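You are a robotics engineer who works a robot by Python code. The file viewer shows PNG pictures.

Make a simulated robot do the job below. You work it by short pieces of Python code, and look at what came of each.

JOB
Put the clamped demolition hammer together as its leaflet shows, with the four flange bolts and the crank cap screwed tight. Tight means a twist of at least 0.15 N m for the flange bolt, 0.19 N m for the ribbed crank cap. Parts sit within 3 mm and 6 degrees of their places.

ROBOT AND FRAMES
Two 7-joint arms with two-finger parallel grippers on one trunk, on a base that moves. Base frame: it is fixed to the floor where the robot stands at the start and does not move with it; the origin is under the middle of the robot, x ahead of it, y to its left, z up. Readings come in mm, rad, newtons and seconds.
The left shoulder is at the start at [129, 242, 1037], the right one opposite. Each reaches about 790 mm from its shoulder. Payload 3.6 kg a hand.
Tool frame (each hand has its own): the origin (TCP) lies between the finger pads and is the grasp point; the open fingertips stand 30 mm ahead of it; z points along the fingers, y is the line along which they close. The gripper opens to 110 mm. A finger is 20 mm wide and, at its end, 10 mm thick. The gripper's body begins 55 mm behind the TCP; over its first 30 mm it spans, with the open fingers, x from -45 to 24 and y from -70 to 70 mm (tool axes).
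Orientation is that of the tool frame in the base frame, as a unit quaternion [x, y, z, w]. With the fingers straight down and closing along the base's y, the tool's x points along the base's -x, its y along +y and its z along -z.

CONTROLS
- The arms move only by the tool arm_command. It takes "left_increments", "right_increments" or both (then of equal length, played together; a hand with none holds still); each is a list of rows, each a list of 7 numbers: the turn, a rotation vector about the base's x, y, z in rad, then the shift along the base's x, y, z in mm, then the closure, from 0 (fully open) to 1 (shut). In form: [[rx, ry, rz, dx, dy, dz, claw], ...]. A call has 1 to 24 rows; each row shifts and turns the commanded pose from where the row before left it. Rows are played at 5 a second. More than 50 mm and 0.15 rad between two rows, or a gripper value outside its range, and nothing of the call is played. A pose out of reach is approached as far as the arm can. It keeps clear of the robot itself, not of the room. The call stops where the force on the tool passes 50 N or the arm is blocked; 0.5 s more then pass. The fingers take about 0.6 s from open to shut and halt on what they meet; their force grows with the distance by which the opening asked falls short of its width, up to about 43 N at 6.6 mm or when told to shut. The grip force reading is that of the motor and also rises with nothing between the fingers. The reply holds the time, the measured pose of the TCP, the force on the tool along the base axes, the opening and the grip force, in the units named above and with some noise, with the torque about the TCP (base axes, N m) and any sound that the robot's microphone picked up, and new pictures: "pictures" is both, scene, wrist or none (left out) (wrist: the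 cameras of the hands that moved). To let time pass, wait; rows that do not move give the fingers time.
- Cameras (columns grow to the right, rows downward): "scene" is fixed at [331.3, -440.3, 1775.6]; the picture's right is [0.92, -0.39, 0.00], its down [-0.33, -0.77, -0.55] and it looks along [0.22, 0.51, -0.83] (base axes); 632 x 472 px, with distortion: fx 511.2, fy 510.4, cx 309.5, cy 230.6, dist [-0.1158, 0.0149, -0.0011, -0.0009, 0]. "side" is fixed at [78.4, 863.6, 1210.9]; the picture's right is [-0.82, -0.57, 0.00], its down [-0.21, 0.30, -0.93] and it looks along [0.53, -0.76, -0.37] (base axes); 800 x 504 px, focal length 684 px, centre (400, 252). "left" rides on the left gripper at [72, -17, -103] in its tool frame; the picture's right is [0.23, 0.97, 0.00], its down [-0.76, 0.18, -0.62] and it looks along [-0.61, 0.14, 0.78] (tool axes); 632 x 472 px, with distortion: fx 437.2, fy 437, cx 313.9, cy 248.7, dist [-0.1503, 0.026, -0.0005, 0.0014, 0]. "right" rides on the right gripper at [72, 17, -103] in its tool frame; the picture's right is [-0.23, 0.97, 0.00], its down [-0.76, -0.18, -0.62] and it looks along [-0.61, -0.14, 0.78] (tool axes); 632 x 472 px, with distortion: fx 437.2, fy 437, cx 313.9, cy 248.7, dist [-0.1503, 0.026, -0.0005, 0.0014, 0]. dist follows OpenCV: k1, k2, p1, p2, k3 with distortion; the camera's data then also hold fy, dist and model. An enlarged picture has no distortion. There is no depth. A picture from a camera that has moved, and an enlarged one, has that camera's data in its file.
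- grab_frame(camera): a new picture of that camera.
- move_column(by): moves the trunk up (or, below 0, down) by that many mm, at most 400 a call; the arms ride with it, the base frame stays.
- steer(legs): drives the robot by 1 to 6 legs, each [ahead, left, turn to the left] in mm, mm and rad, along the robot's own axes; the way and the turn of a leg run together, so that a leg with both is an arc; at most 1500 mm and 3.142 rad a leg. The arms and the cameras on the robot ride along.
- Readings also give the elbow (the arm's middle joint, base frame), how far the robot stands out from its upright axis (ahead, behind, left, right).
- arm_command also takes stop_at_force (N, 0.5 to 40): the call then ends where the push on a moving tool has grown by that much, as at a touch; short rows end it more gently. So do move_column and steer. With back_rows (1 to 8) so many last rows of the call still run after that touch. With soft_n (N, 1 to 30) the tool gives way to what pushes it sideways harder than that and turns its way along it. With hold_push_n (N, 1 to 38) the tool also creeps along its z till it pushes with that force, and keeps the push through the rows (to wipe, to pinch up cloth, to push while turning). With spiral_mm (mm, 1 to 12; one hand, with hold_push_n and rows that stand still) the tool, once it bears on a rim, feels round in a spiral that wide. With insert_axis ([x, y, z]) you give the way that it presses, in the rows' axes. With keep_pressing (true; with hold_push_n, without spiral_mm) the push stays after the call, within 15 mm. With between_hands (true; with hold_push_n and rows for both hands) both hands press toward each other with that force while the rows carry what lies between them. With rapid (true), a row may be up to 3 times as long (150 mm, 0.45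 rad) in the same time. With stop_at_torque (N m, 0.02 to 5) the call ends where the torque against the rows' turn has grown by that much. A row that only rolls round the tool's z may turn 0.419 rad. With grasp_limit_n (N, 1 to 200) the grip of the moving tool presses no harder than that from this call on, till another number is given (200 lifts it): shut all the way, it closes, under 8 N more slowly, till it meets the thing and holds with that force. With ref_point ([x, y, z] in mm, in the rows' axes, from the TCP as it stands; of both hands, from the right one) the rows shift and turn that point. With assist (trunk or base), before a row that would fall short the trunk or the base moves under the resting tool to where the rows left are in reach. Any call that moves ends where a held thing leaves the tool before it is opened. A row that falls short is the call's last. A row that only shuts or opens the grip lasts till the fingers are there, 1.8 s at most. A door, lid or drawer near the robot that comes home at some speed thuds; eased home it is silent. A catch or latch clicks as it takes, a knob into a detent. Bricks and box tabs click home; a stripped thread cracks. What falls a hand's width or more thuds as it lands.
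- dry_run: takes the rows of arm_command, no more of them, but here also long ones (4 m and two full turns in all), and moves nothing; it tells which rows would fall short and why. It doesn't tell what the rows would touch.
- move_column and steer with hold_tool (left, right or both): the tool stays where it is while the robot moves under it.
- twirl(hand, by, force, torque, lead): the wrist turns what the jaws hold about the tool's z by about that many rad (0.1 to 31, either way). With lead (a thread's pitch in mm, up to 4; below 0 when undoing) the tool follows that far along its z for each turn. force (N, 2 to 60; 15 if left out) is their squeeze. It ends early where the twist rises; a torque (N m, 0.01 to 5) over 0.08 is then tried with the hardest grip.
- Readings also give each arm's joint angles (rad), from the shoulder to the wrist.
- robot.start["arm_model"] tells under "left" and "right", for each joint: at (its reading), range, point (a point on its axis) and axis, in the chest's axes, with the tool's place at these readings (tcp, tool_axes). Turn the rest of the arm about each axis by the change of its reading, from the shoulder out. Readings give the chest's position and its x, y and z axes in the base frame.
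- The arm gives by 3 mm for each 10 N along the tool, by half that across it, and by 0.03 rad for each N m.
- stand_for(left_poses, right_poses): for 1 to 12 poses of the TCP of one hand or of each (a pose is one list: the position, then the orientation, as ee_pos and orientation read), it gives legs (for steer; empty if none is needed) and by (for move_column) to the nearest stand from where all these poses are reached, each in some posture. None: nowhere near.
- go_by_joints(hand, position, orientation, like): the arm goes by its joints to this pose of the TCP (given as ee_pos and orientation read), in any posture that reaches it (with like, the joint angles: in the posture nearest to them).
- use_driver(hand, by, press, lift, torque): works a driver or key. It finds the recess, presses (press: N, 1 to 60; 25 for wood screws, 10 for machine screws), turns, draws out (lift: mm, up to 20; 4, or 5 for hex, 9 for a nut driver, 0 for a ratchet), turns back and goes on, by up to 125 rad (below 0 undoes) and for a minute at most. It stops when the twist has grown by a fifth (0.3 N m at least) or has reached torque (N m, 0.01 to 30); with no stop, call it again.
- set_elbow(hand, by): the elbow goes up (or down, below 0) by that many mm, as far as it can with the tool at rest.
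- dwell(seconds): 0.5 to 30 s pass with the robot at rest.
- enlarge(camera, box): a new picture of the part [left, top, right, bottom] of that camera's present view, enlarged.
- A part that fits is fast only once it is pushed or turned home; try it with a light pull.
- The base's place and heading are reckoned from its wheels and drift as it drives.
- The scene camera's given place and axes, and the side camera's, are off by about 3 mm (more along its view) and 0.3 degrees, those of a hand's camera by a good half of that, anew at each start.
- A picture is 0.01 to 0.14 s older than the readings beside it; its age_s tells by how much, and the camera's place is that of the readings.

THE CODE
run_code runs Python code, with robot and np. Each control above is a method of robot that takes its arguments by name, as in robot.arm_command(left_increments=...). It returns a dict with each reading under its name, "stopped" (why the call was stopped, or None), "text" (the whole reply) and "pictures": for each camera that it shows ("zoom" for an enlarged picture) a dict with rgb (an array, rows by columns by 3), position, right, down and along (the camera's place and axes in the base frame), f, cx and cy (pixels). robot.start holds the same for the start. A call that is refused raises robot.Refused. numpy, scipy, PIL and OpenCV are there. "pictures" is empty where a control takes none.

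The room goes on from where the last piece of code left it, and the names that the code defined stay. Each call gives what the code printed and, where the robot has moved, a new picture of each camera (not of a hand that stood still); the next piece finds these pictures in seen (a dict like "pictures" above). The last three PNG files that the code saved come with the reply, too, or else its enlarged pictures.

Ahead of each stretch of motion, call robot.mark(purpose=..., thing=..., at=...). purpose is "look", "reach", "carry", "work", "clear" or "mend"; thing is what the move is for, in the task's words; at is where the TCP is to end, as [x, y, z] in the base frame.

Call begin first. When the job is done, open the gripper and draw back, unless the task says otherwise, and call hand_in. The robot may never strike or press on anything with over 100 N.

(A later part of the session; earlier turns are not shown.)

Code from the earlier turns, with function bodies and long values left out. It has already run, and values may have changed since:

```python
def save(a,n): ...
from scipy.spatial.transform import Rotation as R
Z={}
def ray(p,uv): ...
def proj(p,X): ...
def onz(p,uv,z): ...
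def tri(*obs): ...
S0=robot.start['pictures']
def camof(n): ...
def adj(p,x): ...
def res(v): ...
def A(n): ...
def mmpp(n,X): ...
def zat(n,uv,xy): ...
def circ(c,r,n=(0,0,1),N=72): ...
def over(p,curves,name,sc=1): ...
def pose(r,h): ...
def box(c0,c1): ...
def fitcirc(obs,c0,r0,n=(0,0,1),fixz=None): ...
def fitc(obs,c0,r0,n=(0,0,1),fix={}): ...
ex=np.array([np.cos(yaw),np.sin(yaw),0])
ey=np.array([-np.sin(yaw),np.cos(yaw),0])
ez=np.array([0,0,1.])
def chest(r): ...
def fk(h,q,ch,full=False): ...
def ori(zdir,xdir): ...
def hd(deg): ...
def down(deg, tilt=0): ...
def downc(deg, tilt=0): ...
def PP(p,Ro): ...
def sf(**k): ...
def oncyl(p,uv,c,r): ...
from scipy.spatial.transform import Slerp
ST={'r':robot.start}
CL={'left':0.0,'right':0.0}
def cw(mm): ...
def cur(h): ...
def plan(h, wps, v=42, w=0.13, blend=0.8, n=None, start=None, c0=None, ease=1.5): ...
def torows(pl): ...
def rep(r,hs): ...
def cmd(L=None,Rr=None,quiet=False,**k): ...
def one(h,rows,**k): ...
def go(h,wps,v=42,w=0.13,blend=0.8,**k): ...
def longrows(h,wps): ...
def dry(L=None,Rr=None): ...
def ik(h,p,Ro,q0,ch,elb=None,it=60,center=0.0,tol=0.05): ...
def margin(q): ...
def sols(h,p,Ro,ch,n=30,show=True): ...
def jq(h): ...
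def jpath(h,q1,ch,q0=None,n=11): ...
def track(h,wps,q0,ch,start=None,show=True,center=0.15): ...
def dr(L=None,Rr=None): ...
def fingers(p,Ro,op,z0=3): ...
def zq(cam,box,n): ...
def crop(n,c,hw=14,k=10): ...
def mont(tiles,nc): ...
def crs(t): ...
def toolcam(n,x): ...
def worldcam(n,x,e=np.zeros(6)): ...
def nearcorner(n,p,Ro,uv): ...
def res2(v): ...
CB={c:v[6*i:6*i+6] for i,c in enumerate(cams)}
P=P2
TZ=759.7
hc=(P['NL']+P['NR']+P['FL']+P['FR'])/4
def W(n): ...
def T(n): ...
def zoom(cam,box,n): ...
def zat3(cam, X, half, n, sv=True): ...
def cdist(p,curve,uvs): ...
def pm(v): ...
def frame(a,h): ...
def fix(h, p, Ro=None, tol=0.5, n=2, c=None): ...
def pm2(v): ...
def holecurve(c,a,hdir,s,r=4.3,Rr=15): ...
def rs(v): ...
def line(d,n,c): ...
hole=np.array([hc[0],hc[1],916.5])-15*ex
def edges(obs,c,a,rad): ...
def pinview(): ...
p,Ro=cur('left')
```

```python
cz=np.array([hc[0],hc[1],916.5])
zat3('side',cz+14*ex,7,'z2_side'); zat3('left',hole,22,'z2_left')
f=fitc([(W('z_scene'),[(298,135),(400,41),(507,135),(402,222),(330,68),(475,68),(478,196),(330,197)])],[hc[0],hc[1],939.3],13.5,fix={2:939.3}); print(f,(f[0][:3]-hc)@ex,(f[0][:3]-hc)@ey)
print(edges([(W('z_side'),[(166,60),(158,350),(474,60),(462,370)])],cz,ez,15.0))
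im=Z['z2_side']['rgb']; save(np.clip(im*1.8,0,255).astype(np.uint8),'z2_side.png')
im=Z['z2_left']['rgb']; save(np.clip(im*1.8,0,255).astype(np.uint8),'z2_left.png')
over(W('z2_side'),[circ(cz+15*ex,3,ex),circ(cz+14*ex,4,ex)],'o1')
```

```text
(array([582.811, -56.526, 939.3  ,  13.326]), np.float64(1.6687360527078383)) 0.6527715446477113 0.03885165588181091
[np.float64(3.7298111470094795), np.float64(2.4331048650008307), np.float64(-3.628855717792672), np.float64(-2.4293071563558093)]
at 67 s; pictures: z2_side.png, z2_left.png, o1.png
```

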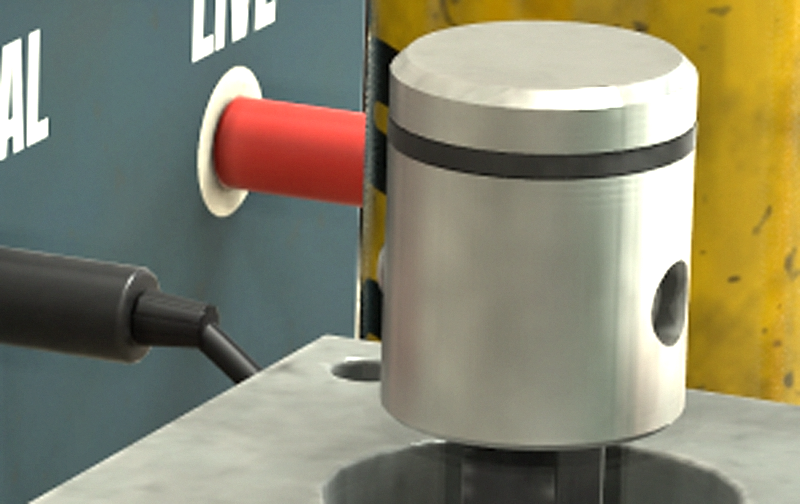

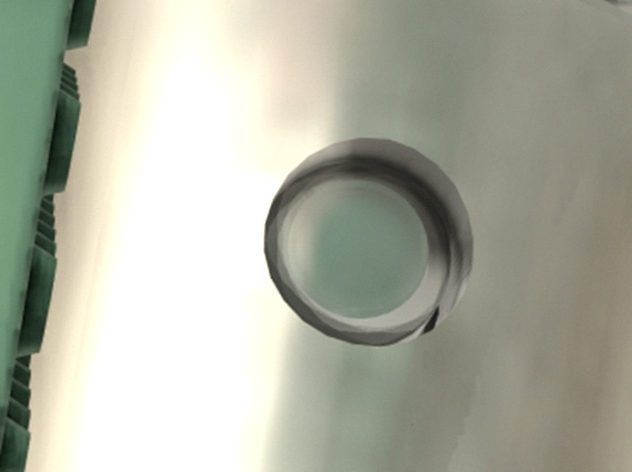

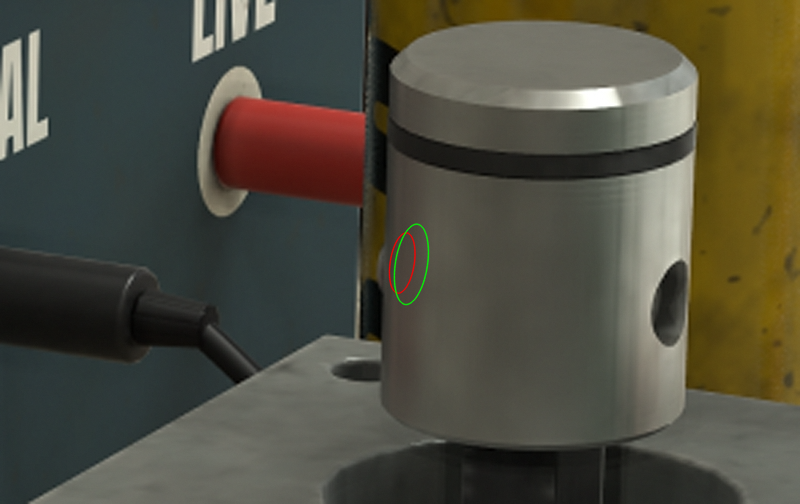

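```python
print('leg foot',onz(W('raw0_right'),(228,38),0), onz(adj(S0['scene'],CB['scene']),(234,297),0))
sd=adj(S0['side'],CB['side']); sc=adj(S0['scene'],CB['scene'])
print('base rim',[onz(sc,uv,230).round() for uv in[(222,465),(212,420),(195,385),(170,368)]])
STK=np.array([958.2-1.6,-13.9+2.2,0]); STK=onz(W('s_scene'),(365,162),TZ+58.4); print('striker top',STK)
CY=P['cyl_top']; BT=P['bar_top']
c0,C0=chest(ST['r'])
def chs(dx,dy=0,dz=0,th=0):
    Rz=R.from_rotvec([0,0,th]).as_matrix(); return (Rz@c0+[dx,dy,dz],Rz@C0)
def best(h,p,Ro,ch,q0):
    q,err,pts=ik(h,np.array(p,float),Ro,q0,ch,center=0.4,it=80); return '%s err %.0f m %.2f elb %s'%(q.round(2),err,margin(q),pts[3].round())
qr=jq('right')
for d in(150,180):
    ch=chs(d); print('d',d)
    print(' cyl pick',best('right',[CY[0],CY[1],860],down(-170),ch,qr))
    print(' cyl hi  ',best('right',[hc[0],hc[1],1050],down(-170),ch,qr))
    print(' cyl lo  ',best('right',[hc[0],hc[1],980],down(-170),ch,qr))
    for t in(35,45):
        Rs=downc(25,t); ps=STK-[0,0,20]-Rs.apply([-10,0,30])
        print(' stk pick',t,best('right',ps,Rs,ch,qr))
        for hh_ in(45,80):
            Rs=downc(hh_,t); print(' stk hi',hh_,best('right',np.array([hc[0],hc[1],1045])-Rs.apply([-10,0,30]),Rs,ch,qr))
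    print(' bar pick',best('right',[BT[0],BT[1],968],down(-170),ch,qr))
    print(' bar hi  ',best('right',[hc[0],hc[1],1228],down(-170),ch,qr))
    print(' bar lo  ',best('right',[hc[0],hc[1],1100],down(-170),ch,qr))
```

```text
leg foot [ 471.708 -270.614    0.   ] [403.222 478.17    0.   ]
base rim [array([ 189., -134.,  230.]), array([202.,  -1., 230.]), array([186., 120., 230.]), array([129., 202., 230.])]
striker top [956.796 -11.419 818.1  ]
d 150
 cyl pick [ 1.97  0.21 -1.74  0.76 -2.    1.85 -0.23] err 0 m 0.62 elb [ 590. -280. 1057.]
 cyl hi   [ 2.38  0.4  -1.46  1.84 -1.79  2.14  0.6 ] err 0 m 0.59 elb [ 541. -337. 1180.]
 cyl lo   [ 2.24  0.42 -1.51  1.98 -1.85  2.    0.74] err 0 m 0.54 elb [ 557. -344. 1141.]
 stk pick 35 [ 1.8  -0.13 -1.6   0.37 -1.91  1.03 -0.19] err 0 m 0.27 elb [ 584. -173. 1009.]
 stk hi 45 [ 2.23  0.66 -1.16  2.25 -1.98  1.78  0.36] err 0 m 0.26 elb [ 523. -412. 1136.]
 stk hi 80 [ 2.07  0.71 -1.07  2.1  -1.69  1.69 -0.39] err 0 m 0.41 elb [ 526. -426. 1096.]
 stk pick 45 [ 1.79  0.09 -1.69  0.83 -2.09  0.79  0.27] err 0 m 0.50 elb [ 591. -243. 1004.]
 stk hi 45 [ 2.18  0.75 -1.12  2.39 -2.07  1.64  0.49] err 0 m 0.12 elb [ 512. -435. 1120.]
 stk hi 80 [ 1.96  0.82 -1.01  2.19 -1.63  1.48 -0.34] err 0 m 0.33 elb [ 509. -453. 1070.]
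 bar pick [ 2.24  0.89 -1.66  1.77 -2.04  2.12 -0.02] err 0 m 0.73 elb [ 486. -466. 1110.]
 bar hi   [ 2.83  0.23 -1.64  1.24 -1.76  2.59 -0.06] err 0 m 0.14 elb [ 464. -285. 1286.]
 bar lo   [ 2.48  0.37 -1.45  1.72 -1.76  2.25  0.47] err 0 m 0.48 elb [ 526. -329. 1209.]
d 180
 cyl pick [ 1.99  0.34 -1.73  1.04 -2.    1.83 -0.06] err 0 m 0.74 elb [ 612. -320. 1062.]
 cyl hi   [ 2.37  0.41 -1.4   1.94 -1.75  2.14  0.7 ] err 0 m 0.57 elb [ 570. -340. 1181.]
 cyl lo   [ 2.24  0.43 -1.47  2.07 -1.82  1.99  0.84] err 0 m 0.44 elb [ 586. -345. 1142.]
 stk pick 35 [ 1.83  0.08 -1.68  0.83 -2.05  1.03  0.14] err 0 m 0.48 elb [ 622. -237. 1016.]
 stk hi 45 [ 2.25  0.65 -1.11  2.33 -1.96  1.81  0.44] err 0 m 0.18 elb [ 552. -410. 1142.]
 stk hi 80 [ 2.07  0.72 -1.03  2.19 -1.67  1.68 -0.29] err 0 m 0.32 elb [ 553. -430. 1098.]
 stk pick 45 [ 1.83  0.19 -1.76  1.08 -2.23  0.82  0.5 ] err 0 m 0.60 elb [ 621. -275. 1015.]
 stk hi 45 [ 2.2   0.73 -1.07  2.47 -2.05  1.69  0.57] err 0 m 0.04 elb [ 542. -432. 1127.]
 stk hi 80 [ 1.97  0.83 -0.97  2.28 -1.62  1.47 -0.24] err 0 m 0.23 elb [ 535. -457. 1072.]
 bar pick [ 2.24  0.95 -1.63  1.9  -2.04  2.14  0.04] err 0 m 0.62 elb [ 501. -480. 1106.]
 bar hi   [ 2.82  0.27 -1.56  1.35 -1.74  2.59  0.05] err 0 m 0.14 elb [ 491. -297. 1285.]
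 bar lo   [ 2.48  0.39 -1.39  1.81 -1.73  2.25  0.57] err 0 m 0.49 elb [ 554. -333. 1209.]
at 67 s; pictures: none, as the robot has not moved
```

```python
def segdist(a,b,c,d,n=40):
    A_=a+np.linspace(0,1,n)[:,None]*(b-a); B_=c+np.linspace(0,1,n)[:,None]*(d-c); return np.linalg.norm(A_[:,None]-B_[None],axis=2).min()
def best(h,p,Ro,ch,q0):
    q,err,pts=ik(h,np.array(p,float),Ro,q0,ch,center=0.4,it=80)
    bd=min(segdist(pts[3],pts[5],np.array([BT[0],BT[1],770]),BT),segdist(pts[1],pts[3],np.array([BT[0],BT[1],770]),BT))
    sv=min(segdist(pts[3],pts[5],sd['position'],hc+[0,0,50]),segdist(pts[1],pts[3],sd['position'],hc+[0,0,50]))
    return '%s err %.0f m %.2f elb %s barrel %.0f sight %.0f'%(q.round(2),err,margin(q),pts[3].round(),bd,sv)
ql=np.array([1.5,1.3,-1.4,2.0,-1.3,1.0,-1.0])
gc=(P['g1']+P['g2']+P['g3']+P['g4'])/4; gv=P['g2']-P['g1']+P['g3']-P['g4']; gyaw=np.degrees(np.arctan2(gv[1],gv[0])); print(gc,gyaw)
for st in[(110,20,0,0.45),(120,40,0,0.4)]:
    ch=chs(*st); print('stand',st)
    print(' cyl pick',best('right',[CY[0],CY[1],860],down(-155),ch,qr))
    print(' cyl hi  ',best('right',[hc[0],hc[1],1050],down(-155),ch,qr))
    print(' cyl lo  ',best('right',[hc[0],hc[1],980],down(-155),ch,qr))
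    for t in(25,35):
        Rs=downc(15,t); ps=STK-[0,0,20]-Rs.apply([-10,0,30])
        print(' stk pick',t,best('right',ps,Rs,ch,qr))
        for hh_ in(60,100):
            Rs=downc(hh_,t); print(' stk hi',hh_,best('right',np.array([hc[0],hc[1],1045])-Rs.apply([-10,0,30]),Rs,ch,qr))
    print(' bar pick',best('right',[BT[0],BT[1],968],down(-170),ch,qr))
    print(' bar hi  ',best('right',[hc[0],hc[1],1228],down(-170),ch,qr))
    print(' bar lo  ',best('right',[hc[0],hc[1],1100],down(-170),ch,qr))
    Rg=downc(-85,50)
    print(' gas pre ',best('left',gc+[0,40,100],Rg,ch,ql))
    print(' gas pick',best('left',gc+[0,20,15],Rg,ch,ql))
    print(' gas hi  ',best('left',hc+[0,20,150],Rg,ch,ql))
    print(' gas lo  ',best('left',hc+[0,20,15],Rg,ch,ql))
```

```text
[555.873 412.692 774.614] 5.07601447163807
stand (110, 20, 0, 0.45)
 cyl pick [ 1.98  1.08 -1.68  1.25 -2.13  1.9  -0.43] err 0 m 0.73 elb [ 601. -302. 1050.] barrel 63 sight 224
 cyl hi   [ 2.48  1.11 -1.5   2.16 -1.93  2.45  0.23] err 0 m 0.35 elb [ 569. -324. 1130.] barrel 194 sight 256
 cyl lo   [ 2.24  1.19 -1.44  2.31 -1.98  2.28  0.37] err 0 m 0.20 elb [ 573. -335. 1090.] barrel 163 sight 217
 stk pick 25 [ 1.86  0.73 -1.67  0.99 -2.09  1.28  0.16] err 0 m 0.77 elb [ 640. -199. 1028.] barrel 90 sight 155
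 stk hi 60 [ 2.15  1.3  -0.94  2.3  -1.88  2.2  -0.23] err 0 m 0.21 elb [ 548. -364. 1080.] barrel 193 sight 261
 stk hi 100 [ 2.06  1.3  -0.95  2.14 -1.68  2.19 -0.99] err 0 m 0.37 elb [ 551. -363. 1071.] barrel 182 sight 259
 stk pick 35 [ 1.86  0.84 -1.71  1.24 -2.23  1.09  0.45] err 0 m 0.63 elb [ 631. -235. 1026.] barrel 69 sight 177
 stk hi 60 [ 1.89  1.43 -0.67  2.4  -1.78  1.97 -0.15] err 0 m 0.12 elb [ 520. -392. 1059.] barrel 213 sight 269
 stk hi 100 [ 1.84  1.42 -0.77  2.16 -1.51  1.97 -0.98] err 0 m 0.35 elb [ 525. -388. 1054.] barrel 192 sight 267
 bar pick [ 0.82  1.89 -0.34  1.91 -1.92  2.02 -0.18] err 0 m 0.60 elb [ 445. -420. 1127.] barrel 169 sight 272
 bar hi   [ 2.97  0.8  -1.96  1.6  -2.05  2.86 -0.21] err 77 m 0.00 elb [ 530. -273. 1241.] barrel 290 sight 269
 bar lo   [ 2.66  1.05 -1.58  2.03 -1.93  2.57  0.35] err 0 m 0.29 elb [ 560. -316. 1163.] barrel 222 sight 262
 gas pre  [ 1.68  0.76 -1.34  1.25 -1.45  1.83 -2.05] err 0 m 0.95 elb [255. 574. 992.] barrel 795 sight 117
 gas pick [ 1.51  0.72 -1.34  1.23 -1.45  1.68 -2.07] err 0 m 0.93 elb [257. 563. 950.] barrel 795 sight 144
 gas hi   [ 2.12 -0.16 -1.41  1.37 -1.3   1.09 -0.75] err 0 m 0.24 elb [ 420.  350. 1113.] barrel 430 sight 37
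 gas lo   [ 1.81 -0.14 -1.51  1.47 -1.57  0.96 -0.71] err 0 m 0.26 elb [ 427.  360. 1015.] barrel 393 sight 42
stand (120, 40, 0, 0.4)
 cyl pick [ 1.98  1.05 -1.68  1.26 -2.12  1.9  -0.44] err 0 m 0.74 elb [ 599. -299. 1051.] barrel 64 sight 220
 cyl hi   [ 2.48  1.1  -1.48  2.18 -1.92  2.45  0.21] err 0 m 0.34 elb [ 563. -324. 1131.] barrel 198 sight 253
 cyl lo   [ 2.24  1.18 -1.44  2.33 -1.96  2.27  0.35] err 0 m 0.19 elb [ 567. -335. 1091.] barrel 167 sight 217
 stk pick 25 [ 1.87  0.7  -1.67  1.02 -2.09  1.28  0.16] err 0 m 0.77 elb [ 640. -199. 1029.] barrel 90 sight 153
 stk hi 60 [ 2.14  1.29 -0.92  2.31 -1.85  2.19 -0.25] err 0 m 0.20 elb [ 540. -364. 1080.] barrel 198 sight 259
 stk hi 100 [ 2.07  1.29 -0.96  2.15 -1.66  2.19 -1.02] err 0 m 0.37 elb [ 544. -362. 1072.] barrel 186 sight 257
 stk pick 35 [ 1.86  0.82 -1.71  1.26 -2.23  1.09  0.44] err 0 m 0.63 elb [ 630. -234. 1026.] barrel 70 sight 174
 stk hi 60 [ 1.89  1.43 -0.66  2.4  -1.75  1.95 -0.18] err 0 m 0.12 elb [ 509. -391. 1059.] barrel 219 sight 265
 stk hi 100 [ 1.85  1.41 -0.78  2.16 -1.49  1.98 -1.01] err 0 m 0.35 elb [ 518. -386. 1054.] barrel 195 sight 264
 bar pick [ 0.81  1.81 -0.27  1.9  -2.03  2.13 -0.25] err 0 m 0.61 elb [ 446. -416. 1107.] barrel 167 sight 266
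 bar hi   [ 2.97  0.79 -1.93  1.61 -2.03  2.86 -0.23] err 72 m 0.00 elb [ 524. -273. 1241.] barrel 293 sight 264
 bar lo   [ 2.65  1.04 -1.56  2.04 -1.92  2.57  0.34] err 0 m 0.30 elb [ 554. -315. 1164.] barrel 226 sight 259
 gas pre  [ 1.61  0.89 -1.28  1.43 -1.43  1.75 -1.94] err 0 m 1.07 elb [254. 602. 986.] barrel 793 sight 119
 gas pick [ 1.45  0.84 -1.3   1.42 -1.44  1.58 -1.96] err 0 m 1.04 elb [256. 592. 948.] barrel 793 sight 140
 gas hi   [ 2.12 -0.13 -1.4   1.45 -1.37  1.05 -0.62] err 0 m 0.27 elb [ 445.  364. 1113.] barrel 430 sight 30
 gas lo   [ 1.81 -0.11 -1.51  1.55 -1.64  0.92 -0.57] err 0 m 0.29 elb [ 452.  372. 1015.] barrel 393 sight 41
at 67 s; pictures: none, as the robot has not moved
```

```python
Rq=downc(-84.9,25); pq=cz+0.2*ex-Rq.apply([0,0,19])
p,Ro=cur('left')
w=[(p+[20,10,55],Slerp([0,1],R.concatenate([Ro,Rq]))(0.4),cw(52)),(pq+[0,0,50],Rq,None),(pq,None,cw(46),0.5)]
print(dr(L=w))
robot.mark(purpose='work',thing='piston pin',at=pq.tolist())
r=go('left',w); print(pq)
zat3('left',cz,80,'z_left'); zat3('side',cz,22,'z_side')
```

```text
every row is in reach
left pos [583.1 -49.7 934.3] q [ 0.721 -0.658  0.16   0.146] F [0.2, -0.5, 0.4] T [0.02, -0.01, -0.01] open 46.5 grip 0.1 j [ 1.936  0.222 -1.407  1.398 -1.895  1.592 -0.773] elb [438.1, 282.9, 1055.5]
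  t 71.4 stopped: None ["left joints allow a turn about the tool's z of: [2.269, -4.189]"]
[581.649 -48.606 933.72 ]
at 71 s; pictures: scene, left, side, z_left.png, z_side.png
```

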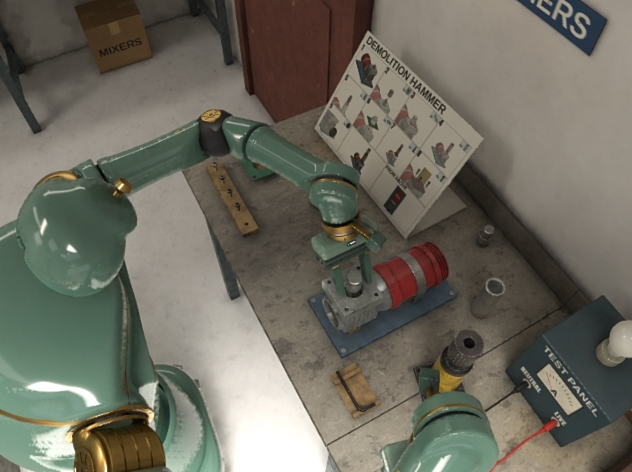

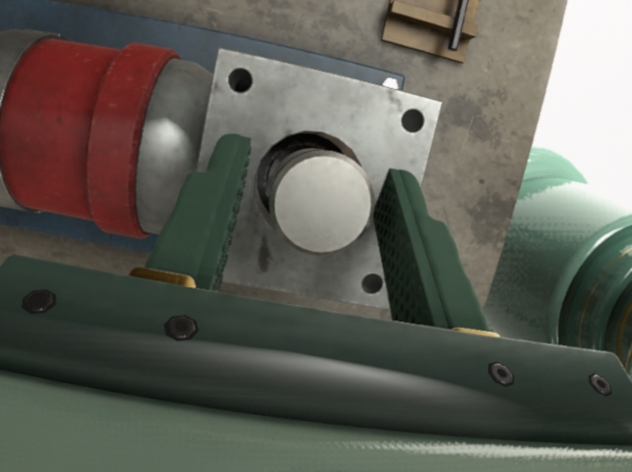

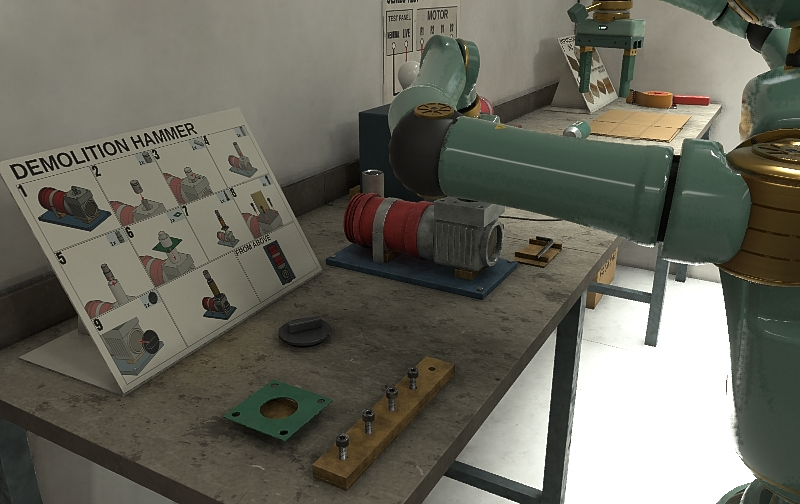

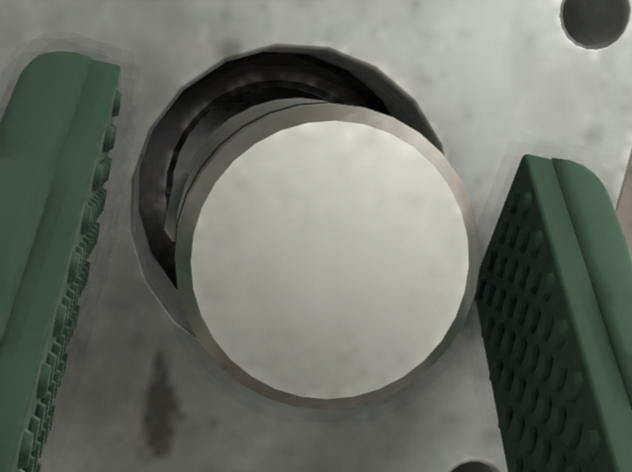

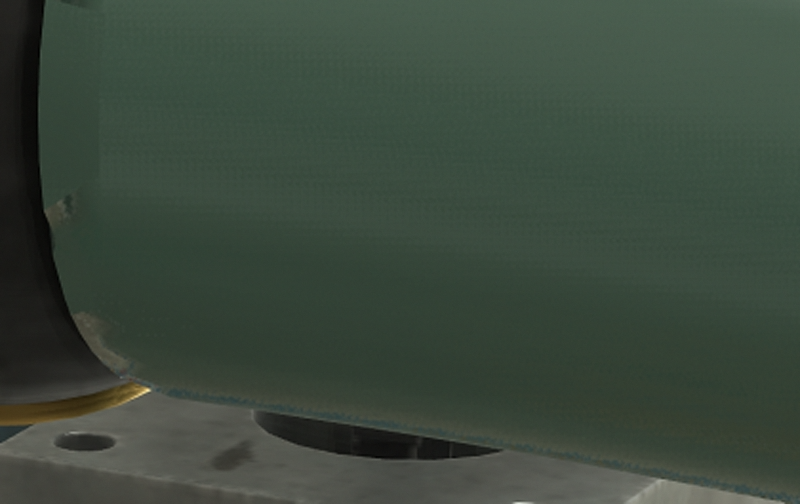

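```python
f=fitc([(W('z_left'),[(191,260),(469,258),(335,121),(328,398),(232,160),(430,162),(232,357),(428,357)])],[hc[0],hc[1],939.3],13.4,fix={2:939.3}); p,Ro=cur('left')
off=Ro.inv().apply(f[0][:3]-p); print(f,off)
d=Ro.apply([0,off[1],0])-0.3*ex
r=cmd(L=[[0,0,0,*map(float,d),cw(38)],[0]*6+[1.0]],grasp_limit_n=7)
r=cmd(L=[[0]*6+[cw(48)]],grasp_limit_n=200)
zat3('left',cz,80,'z_left'); im=Z['z_left']['rgb']; save(np.clip(255*(im/255.)**0.6,0,255).astype(np.uint8),'z_left.png')
```

```text
(array([583.56 , -57.077, 939.3  ,  13.539]), np.float64(1.0296946315053426)) [ 8.809  0.215 -1.406]
left pos [582.8 -50.6 933.8] q [ 0.722 -0.657  0.159  0.147] F [-1.4, 0.7, 0.3] T [0.01, 0.02, 0.0] open 29.6 grip 9.6 j [ 1.936  0.218 -1.407  1.393 -1.894  1.59  -0.773] elb [440.1, 279.6, 1055.2]
  t 73.0 stopped: None ["left joints allow a turn about the tool's z of: [2.269, -4.189]"]
left pos [582.7 -50.4 934.2] q [ 0.722 -0.658  0.159  0.147] F [-0.4, 0.5, -0.8] T [-0.06, -0.01, 0.01] open 47.8 grip 0.1 j [ 1.936  0.218 -1.407  1.395 -1.894  1.592 -0.773] elb [440.1, 279.6, 1055.2]
  t 73.6 stopped: None ["left joints allow a turn about the tool's z of: [2.269, -4.189]"]
at 74 s; pictures: scene, side, z_left.png
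```

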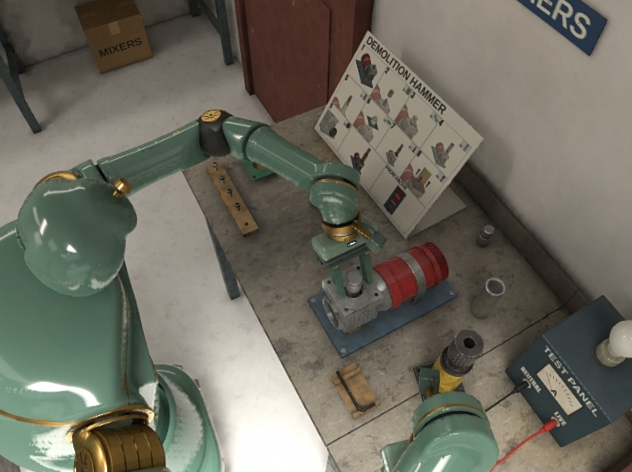

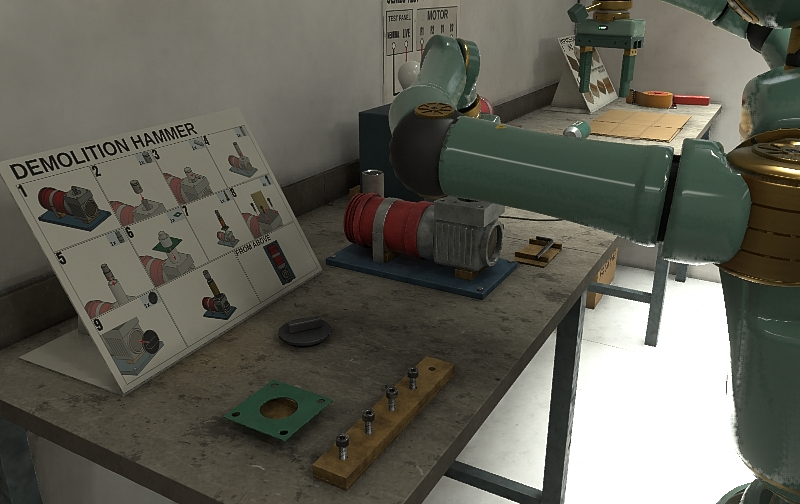

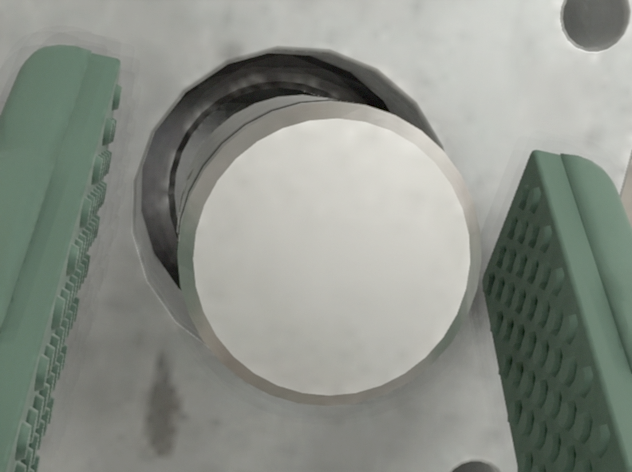

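```python
p,Ro=cur('left')
robot.mark(purpose='clear',thing='piston',at=(p+[0,0,130]).tolist())
r=robot.move_column(by=130); ST['r']=r; print(r['text'])
zat3('side',cz,16,'z_side')
c0,C0=chest(r); qr=jq('right')
for st in[(110,20,0,0.45),(140,20,0,0.4)]:
    ch=chs(*st); print('stand',st,ch[0])
    print(' cyl pick',best('right',[CY[0],CY[1],860],down(-155),ch,qr))
    print(' cyl hi  ',best('right',[hc[0],hc[1],1050],down(-155),ch,qr))
    print(' cyl lo  ',best('right',[hc[0],hc[1],980],down(-155),ch,qr))
    for t in(25,35):
        Rs=downc(15,t); ps=STK-[0,0,20]-Rs.apply([-10,0,30])
        print(' stk pick',t,best('right',ps,Rs,ch,qr))
        for hh_ in(60,100):
            Rs=downc(hh_,t); print(' stk hi',hh_,best('right',np.array([hc[0],hc[1],1045])-Rs.apply([-10,0,30]),Rs,ch,qr))
    print(' bar pick',best('right',[BT[0],BT[1],968],down(-170),ch,qr))
    print(' bar hi  ',best('right',[hc[0],hc[1],1228],down(-170),ch,qr))
    print(' bar lo  ',best('right',[hc[0],hc[1],1100],down(-170),ch,qr))
    Rg=downc(-85,50)
    print(' gas pre ',best('left',gc+[0,40,100],Rg,ch,ql))
    print(' gas pick',best('left',gc+[0,20,15],Rg,ch,ql))
    print(' gas hi  ',best('left',hc+[0,20,150],Rg,ch,ql))
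    print(' gas lo  ',best('left',hc+[0,20,15],Rg,ch,ql))
```

```text
t: 75.7
left_ee_pos: [582.5, -49.2, 1063.7]
left_orientation: [0.72, -0.658, 0.161, 0.147]
left_wrist_force: [0.1, 0.5, -0.1]
left_ft_torque: [0.0, 0.0, -0.02]
left_opening: 47.8
left_finger_force: 0.0
left_joint angles: [1.861, 0.122, -1.559, 1.087, -1.691, 1.511, -0.976]
left_elbow: [388.2, 252.4, 1208.7]
right_ee_pos: [504.5, -403.2, 1179.3]
right_orientation: [0.767, 0.641, -0.002, 0.002]
right_wrist_force: [0.2, 0.2, 0.4]
right_ft_torque: [0.01, 0.01, -0.02]
right_opening: 69.8
right_finger_force: 0.2
right_joint angles: [2.452, 0.965, -1.998, 1.403, -2.049, 2.288, -1.829]
right_elbow: [235.7, -482.0, 1293.9]
trunk travel left (down, up): [-285.0, 479.0]
robot x, y, heading: [0.6, -3.2, -0.003]
stands out: [639.0, 277.0, 316.0, 554.0]
chest position: [59.7, -1.1, 1171.1]
chest axes: [[0.9867, 0.0001, -0.1624], [0.0, 1.0, 0.0003], [0.1624, -0.0003, 0.9867]]
stand (110, 20, 0, 0.45) [ 164.235   44.977 1171.1  ]
 cyl pick [ 1.54  0.8  -1.65  0.77 -1.97  1.58 -0.49] err 0 m 0.73 elb [ 585. -246. 1119.] barrel 117 sight 239
 cyl hi   [ 1.98  1.14 -1.6   2.21 -2.06  2.05  0.4 ] err 0 m 0.31 elb [ 542. -341. 1206.] barrel 264 sight 286
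 cyl lo   [ 1.79  1.15 -1.63  2.24 -2.16  1.88  0.5 ] err 0 m 0.27 elb [ 544. -343. 1175.] barrel 227 sight 218
 stk pick 25 [ 1.43  0.27 -1.68  0.1  -1.65  0.99 -0.26] err 40 m 0.07 elb [ 575.  -88. 1074.] barrel 201 sight 125
 stk hi 60 [ 1.69  1.41 -1.19  2.42 -2.01  1.68 -0.08] err 0 m 0.10 elb [ 488. -404. 1176.] barrel 282 sight 314
 stk hi 100 [ 1.65  1.38 -1.18  2.21 -1.74  1.71 -0.96] err 0 m 0.30 elb [ 494. -399. 1172.] barrel 264 sight 315
 stk pick 35 [ 1.42  0.43 -1.59  0.43 -1.93  0.76  0.1 ] err 0 m 0.39 elb [ 584. -135. 1075.] barrel 170 sight 138
 stk hi 60 [ 1.57  1.57 -1.13  2.5  -1.95  1.38 -0.01] err 0 m 0.01 elb [ 448. -433. 1176.] barrel 294 sight 310
 stk hi 100 [ 1.55  1.5  -1.15  2.21 -1.54  1.49 -1.03] err 0 m 0.30 elb [ 466. -421. 1171.] barrel 258 sight 310
 bar pick [ 1.43  1.56 -1.29  1.83 -2.18  1.87 -0.05] err 0 m 0.68 elb [ 451. -431. 1166.] barrel 170 sight 316
 bar hi   [ 2.52  0.96 -1.72  1.88 -1.93  2.45  0.31] err 0 m 0.41 elb [ 521. -317. 1308.] barrel 362 sight 373
 bar lo   [ 2.13  1.11 -1.6   2.15 -2.    2.17  0.59] err 0 m 0.36 elb [ 540. -337. 1231.] barrel 290 sight 335
 gas pre  [ 1.4   0.4  -1.44  0.51 -1.51  1.93 -2.56] err 0 m 0.45 elb [ 291.  479. 1075.] barrel 824 sight 24
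 gas pick [ 1.31  0.32 -1.58  0.41 -1.29  1.76 -2.61] err 23 m 0.38 elb [ 297.  455. 1044.] barrel 810 sight 46
 gas hi   [ 1.68 -0.17 -1.5   1.26 -1.43  1.04 -0.96] err 0 m 0.23 elb [ 384.  330. 1153.] barrel 430 sight 94
 gas lo   [ 1.36 -0.19 -1.54  1.14 -1.59  0.98 -1.12] err 0 m 0.21 elb [ 367.  313. 1059.] barrel 393 sight 11
stand (140, 20, 0, 0.4) [ 195.416   42.235 1171.1  ]
 cyl pick [ 1.55  0.83 -1.66  0.97 -2.01  1.57 -0.36] err 0 m 0.85 elb [ 599. -278. 1123.] barrel 112 sight 258
 cyl hi   [ 1.98  1.06 -1.59  2.27 -2.02  2.02  0.5 ] err 0 m 0.24 elb [ 566. -344. 1211.] barrel 259 sight 286
 cyl lo   [ 1.81  1.08 -1.65  2.3  -2.15  1.87  0.59] err 0 m 0.21 elb [ 568. -346. 1179.] barrel 220 sight 218
 stk pick 25 [ 1.46  0.31 -1.69  0.33 -1.81  0.98 -0.06] err 13 m 0.30 elb [ 604. -122. 1083.] barrel 180 sight 149
 stk hi 60 [ 1.74  1.34 -1.21  2.48 -2.01  1.69  0.01] err 0 m 0.03 elb [ 513. -409. 1178.] barrel 275 sight 314
 stk hi 100 [ 1.67  1.33 -1.19  2.29 -1.73  1.69 -0.87] err 0 m 0.23 elb [ 516. -406. 1172.] barrel 258 sight 315
 stk pick 35 [ 1.45  0.5  -1.7   0.73 -2.09  0.77  0.39] err 0 m 0.69 elb [ 609. -180. 1085.] barrel 139 sight 168
 stk hi 60 [ 1.61  1.5  -1.14  2.51 -1.98  1.41  0.07] err 34 m 0.00 elb [ 473. -439. 1174.] barrel 283 sight 312
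 stk hi 100 [ 1.56  1.45 -1.15  2.29 -1.55  1.47 -0.94] err 0 m 0.22 elb [ 486. -430. 1169.] barrel 254 sight 310
 bar pick [ 1.45  1.55 -1.31  1.93 -2.19  1.88  0.  ] err 0 m 0.59 elb [ 462. -446. 1165.] barrel 170 sight 316
 bar hi   [ 2.49  0.91 -1.64  1.93 -1.86  2.41  0.41] err 0 m 0.45 elb [ 541. -323. 1312.] barrel 354 sight 363
 bar lo   [ 2.12  1.04 -1.57  2.21 -1.95  2.13  0.69] err 0 m 0.30 elb [ 563. -341. 1237.] barrel 286 sight 335
 gas pre  [ 1.32  0.68 -1.37  0.94 -1.46  1.77 -2.34] err 0 m 0.66 elb [ 272.  527. 1070.] barrel 802 sight 34
 gas pick [ 1.19  0.54 -1.35  0.72 -1.47  1.7  -2.47] err 0 m 0.53 elb [ 292.  492. 1028.] barrel 802 sight 56
 gas hi   [ 1.66 -0.04 -1.5   1.5  -1.54  0.97 -0.75] err 0 m 0.36 elb [ 420.  356. 1149.] barrel 430 sight 90
 gas lo   [ 1.35 -0.05 -1.55  1.39 -1.71  0.9  -0.89] err 0 m 0.35 elb [ 401.  343. 1052.] barrel 393 sight 13
at 76 s; pictures: scene, right, left, side, z_side.png
```

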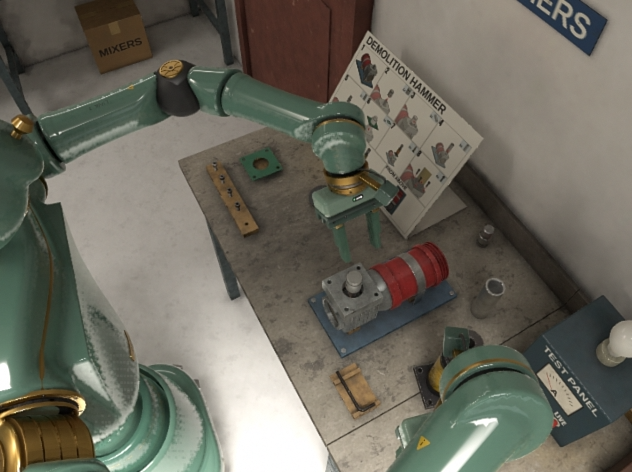

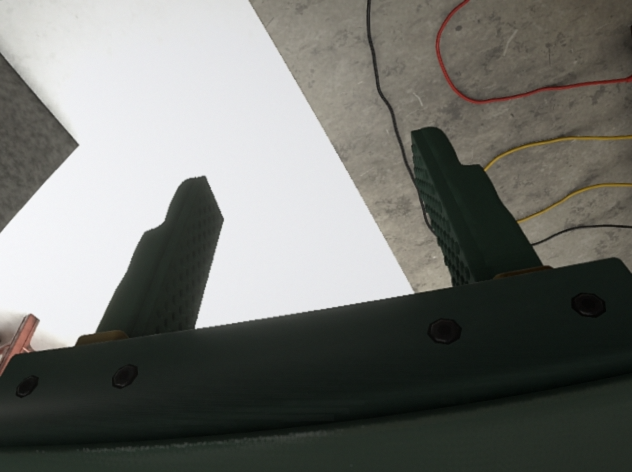

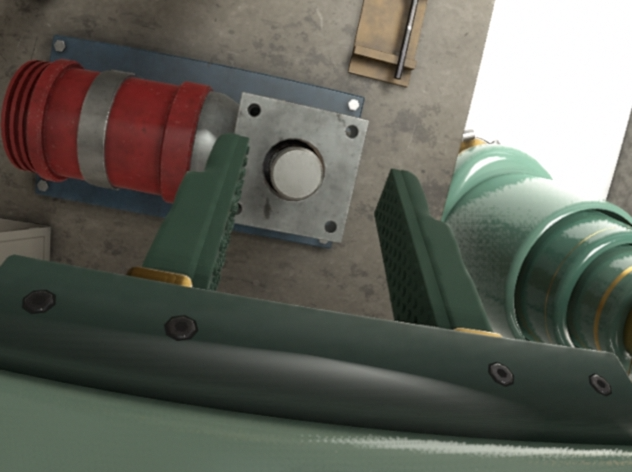

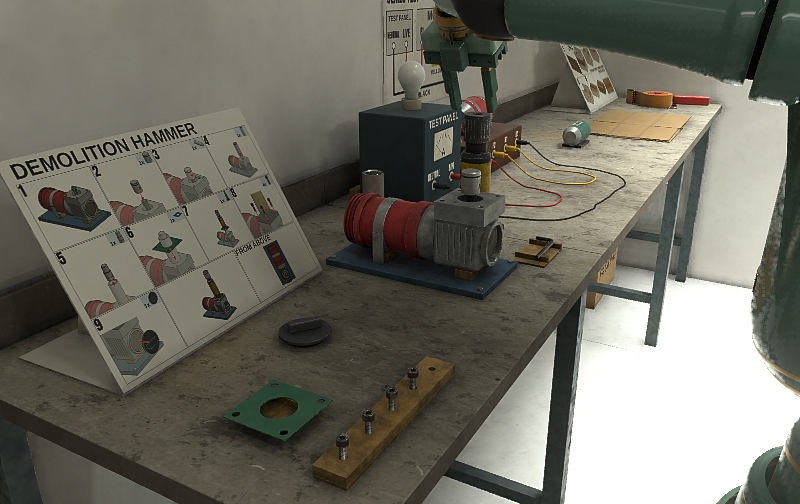

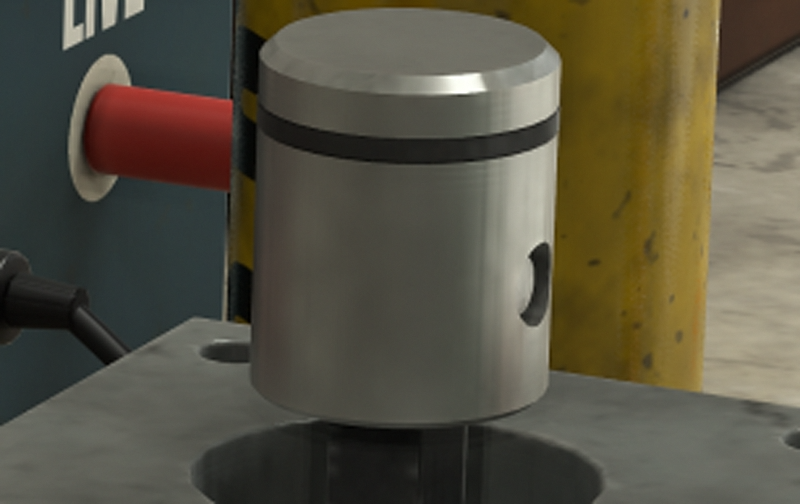

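```python
th=0.38; dxy=R.from_rotvec([0,0,-th/2+0.003]).apply([150,23,0])/np.sinc(th/2/np.pi)
robot.mark(purpose='reach',thing='cylinder',at=[float(CY[0]),float(CY[1]),860])
r=robot.steer(legs=[[float(dxy[0]),float(dxy[1]),th]]); ST['r']=r; print(r['text'])
```

```text
t: 78.6
left_ee_pos: [704.0, 194.0, 1065.6]
left_orientation: [0.833, -0.508, 0.186, 0.113]
left_wrist_force: [-0.9, 0.4, 0.5]
left_ft_torque: [0.02, -0.01, 0.01]
left_opening: 47.8
left_finger_force: 0.0
left_joint angles: [1.862, 0.124, -1.557, 1.089, -1.693, 1.511, -0.974]
left_elbow: [412.9, 401.5, 1207.9]
right_ee_pos: [763.0, -163.6, 1181.0]
right_orientation: [0.631, 0.776, -0.001, 0.001]
right_wrist_force: [0.4, -0.1, 0.3]
right_ft_torque: [0.04, 0.01, -0.02]
right_opening: 69.8
right_finger_force: 0.0
right_joint angles: [2.454, 0.965, -1.997, 1.405, -2.051, 2.288, -1.829]
right_elbow: [544.4, -338.0, 1292.0]
trunk travel left (down, up): [-285.0, 478.0]
robot x, y, heading: [146.2, 23.2, 0.387]
stands out: [638.0, 322.0, 316.0, 554.0]
chest position: [199.8, 43.7, 1171.3]
chest axes: [[0.9144, 0.3714, -0.1613], [-0.3763, 0.9265, 0.0005], [0.1496, 0.0602, 0.9869]]
at 79 s; pictures: scene, right, left, side
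```

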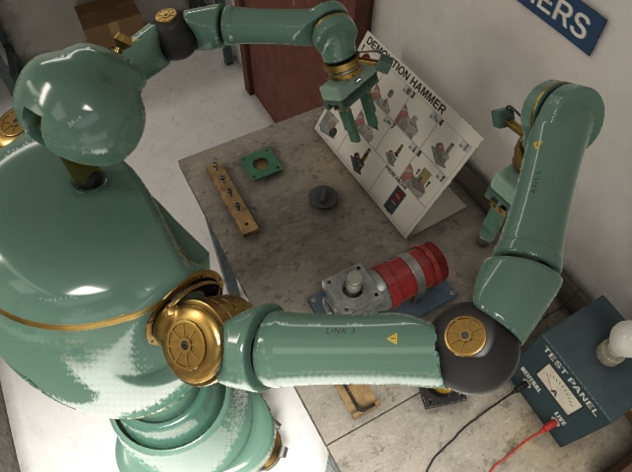

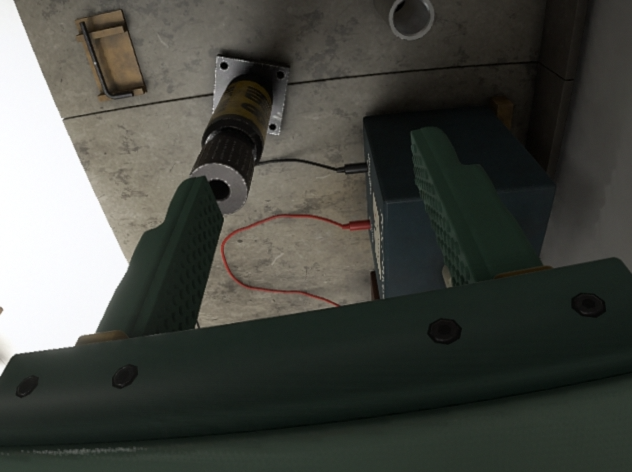

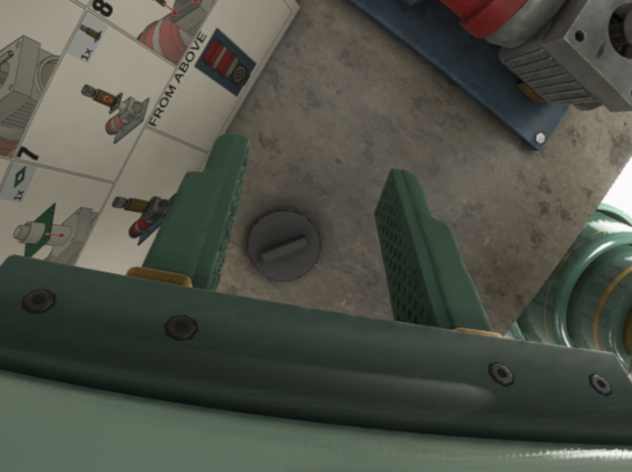

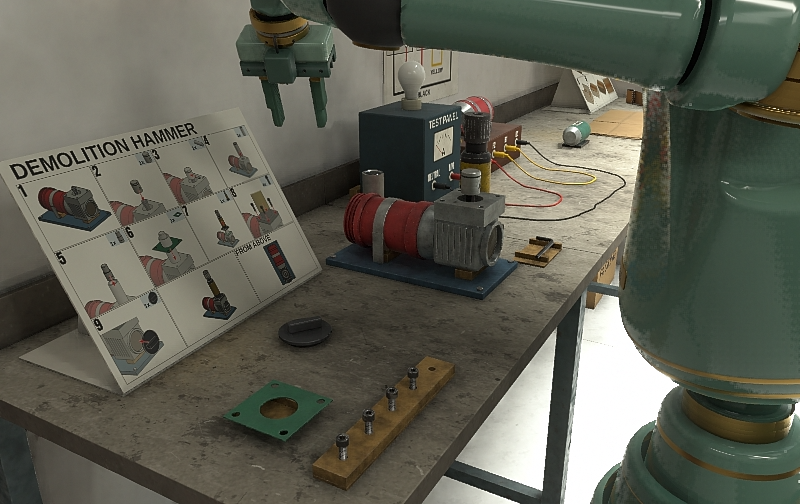

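```python
zat3('right',[BT[0],BT[1]+25,800],75,'d_right'); zat3('left',P['NL']+[20,20,-20],60,'d_left'); zat3('right',[525,-210,775],55,'d2_right')
over(W('d_right'),[P['bh1'][None],P['bh2'][None],circ(BT,25)],'d_right')
over(W('d_left'),[P['NL'][None],P['FL'][None],P['cNL'][None],P['cFL'][None]],'d_left')
over(W('d2_right'),[P['key6'][None],P['key_tip'][None],P['key_short'][None],P['kb1'][None]],'d2_right')
for n,ks in(('d_right',['bh1','bh2','bar_top']),('d_left',['NL','FL','cNL','cFL']),('d2_right',['key6','key_tip','kb1'])):
    print(n,[(k,proj(W(n),P[k]).round(1)) for k in ks])
```

```text
d_right [('bh1', array([267.3, 196.1])), ('bh2', array([257.5, 354.1])), ('bar_top', array([256.8, 560.6]))]
d_left [('NL', array([609.6, 221. ])), ('FL', array([403.9,  26.4])), ('cNL', array([607.7, 284.5])), ('cFL', array([340.2,  37. ]))]
d2_right [('key6', array([288.1, 257.5])), ('key_tip', array([222.2,  88.2])), ('kb1', array([191.3,  78.4]))]
at 79 s; pictures: d_right.png, d_left.png, d2_right.png
```

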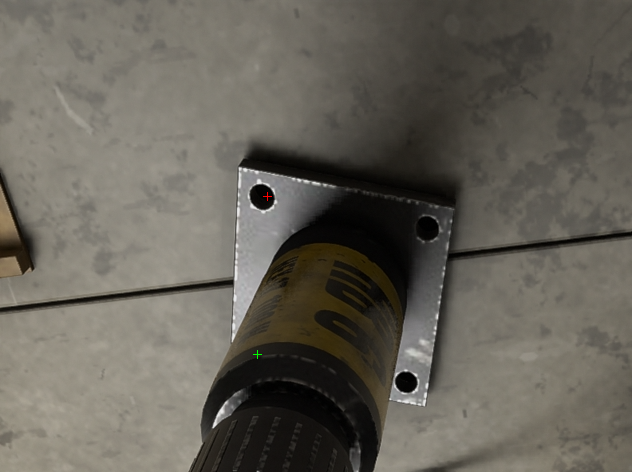

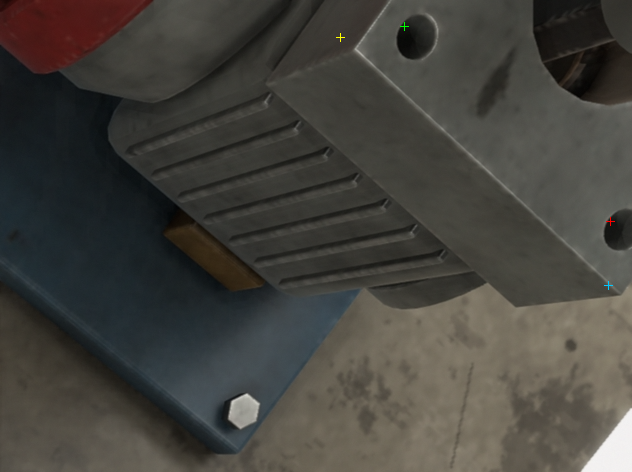

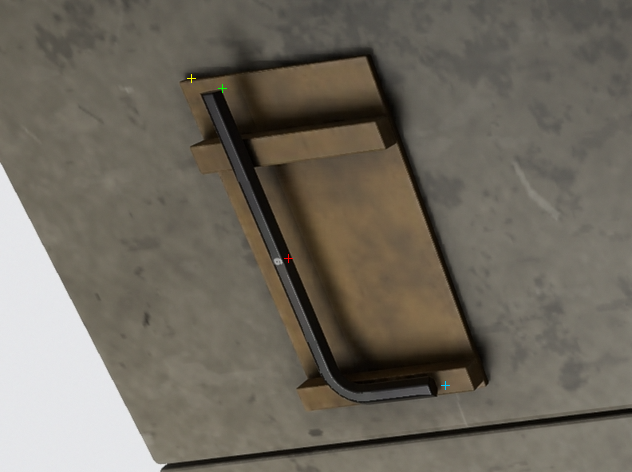

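```python
DR={'R':R.identity(),'t':np.zeros(3)}
def drift(obs,rot=True):
    # obs: (picture, pixel, true world point); updates the map from odometry to the world
    Aa=np.array([onz(W(n),uv,X[2]) for n,uv,X in obs]); Bb=np.array([X for _,_,X in obs])
    print('before',(Bb-Aa)[:,:2].round(1).tolist())
    a0=Aa.mean(0); b0=Bb.mean(0); a=Aa-a0; b=Bb-b0
    th=np.arctan2((a[:,0]*b[:,1]-a[:,1]*b[:,0]).sum(),(a[:,:2]*b[:,:2]).sum()) if rot else 0
    Rz=R.from_rotvec([0,0,th]); t=b0-Rz.apply(a0)
    print('turn',th,'after',(Bb-Rz.apply(Aa)-t)[:,:2].round(1).tolist())
    DR['R']=Rz*DR['R']; DR['t']=Rz.apply(DR['t'])+t
drift([('d_right',(262,196.5),P['bh1']),('d_left',(418,37),P['FL']),('d_left',(357,48),P['cFL']),('d_left',(621,294),P['cNL']),('d2_right',(278,261),P['key6']),('d2_right',(181,81),P['kb1'])])
def cur(h):
    p,Ro=pose(ST['r'],h); return DR['R'].apply(p)+DR['t'],DR['R']*Ro
def chest(r):
    c=np.array(r['chest position'],float); C=np.array(r['chest axes'],float).T; return DR['R'].apply(c)+DR['t'],DR['R'].as_matrix()@C
def toodo(rows):
    Ri=DR['R'].inv(); return [[*map(float,Ri.apply(x[:3])),*map(float,Ri.apply(x[3:6])),float(x[6])] for x in rows]
_cmd0=cmd
def cmd(L=None,Rr=None,quiet=False,**k):
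    for key in('insert_axis','ref_point'):
        if key in k: k[key]=DR['R'].inv().apply(k[key]).tolist()
    return _cmd0(None if L is None else toodo(L),None if Rr is None else toodo(Rr),quiet,**k)
def rep(r,hs):
    for h in hs:
        p,Ro=pose(r,h); p=DR['R'].apply(p)+DR['t']; Ro=DR['R']*Ro
        print(h,'pos',p.round(1),'z',Ro.apply([0,0,1]),'x',Ro.apply([1,0,0]),'F',r[h+'_wrist_force'],'T',r[h+'_ft_torque'],'open',r[h+'_opening'],'grip',r[h+'_finger_force'],'j',np.array(r[h+'_joint angles']).round(2),'elb',np.array(r[h+'_elbow']).round())
    ex_=[l for l in r['text'].split('\n') if not l.startswith(('left_','right_','t:','trunk','robot x','stands','chest','stopped'))]
    print('  t',r['t'],'stopped:',r['stopped'],ex_)
print('barrel holes',[onz(W('d_right'),uv,773) for uv in[(262,196.5),(428,228),(406,382)]])
Rc=down(-150)
w=[([CY[0]-10,CY[1],980],Rc,cw(66)),([CY[0],CY[1],925],None,None,0.7)]
o=track('right',w+[([CY[0],CY[1],860],None,None)],jq('right'),chest(ST['r']))
print(dr(Rr=w+[([CY[0],CY[1],860],None),([CY[0],CY[1],1000],None),([hc[0],hc[1],1060],None),([hc[0],hc[1],978],None)]))
r=go('right',w)
zat3('right',CY,70,'z_right'); zat3('side',CY+[0,0,15],35,'z_side'); p,Ro=cur('right'); over(W('z_side'),fingers(p,Ro,66),'z_side')
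```

```text
before [[2.1, 0.1], [3.9, 0.7], [4.4, 1.0], [4.0, 0.8], [3.6, 0.9], [3.4, 0.6]]
turn -0.004955155903405328 after [[-0.9, -0.1], [-0.1, 0.2], [0.3, 0.6], [0.0, -0.1], [0.5, -0.1], [0.1, -0.5]]
barrel holes [array([ 658.881, -225.581,  773.   ]), array([ 723.744, -239.265,  773.   ]), array([ 709.403, -303.68 ,  773.   ])]
n 16 err 0.0 margin 0.53 maxstep 0.15 end [ 1.541  0.832 -1.647  1.007 -2.028  1.571 -0.427] elb [ 601. -283. 1122.]
every row is in reach
right pos [ 851.7 -157.8  925.2] z [-0.001 -0.002 -1.   ] x [ 0.864  0.503 -0.002] F [0.0, -0.1, -0.2] T [0.0, -0.01, -0.01] open 65.3 grip 0.1 j [ 1.71  0.88 -1.73  1.1  -2.02  1.69 -0.44] elb [ 600. -297. 1161.]
  t 81.7 stopped: None ["right joints allow a turn about the tool's z of: [3.665, -2.618]"]
at 82 s; pictures: scene, right, side, z_right.png, z_side.png
```

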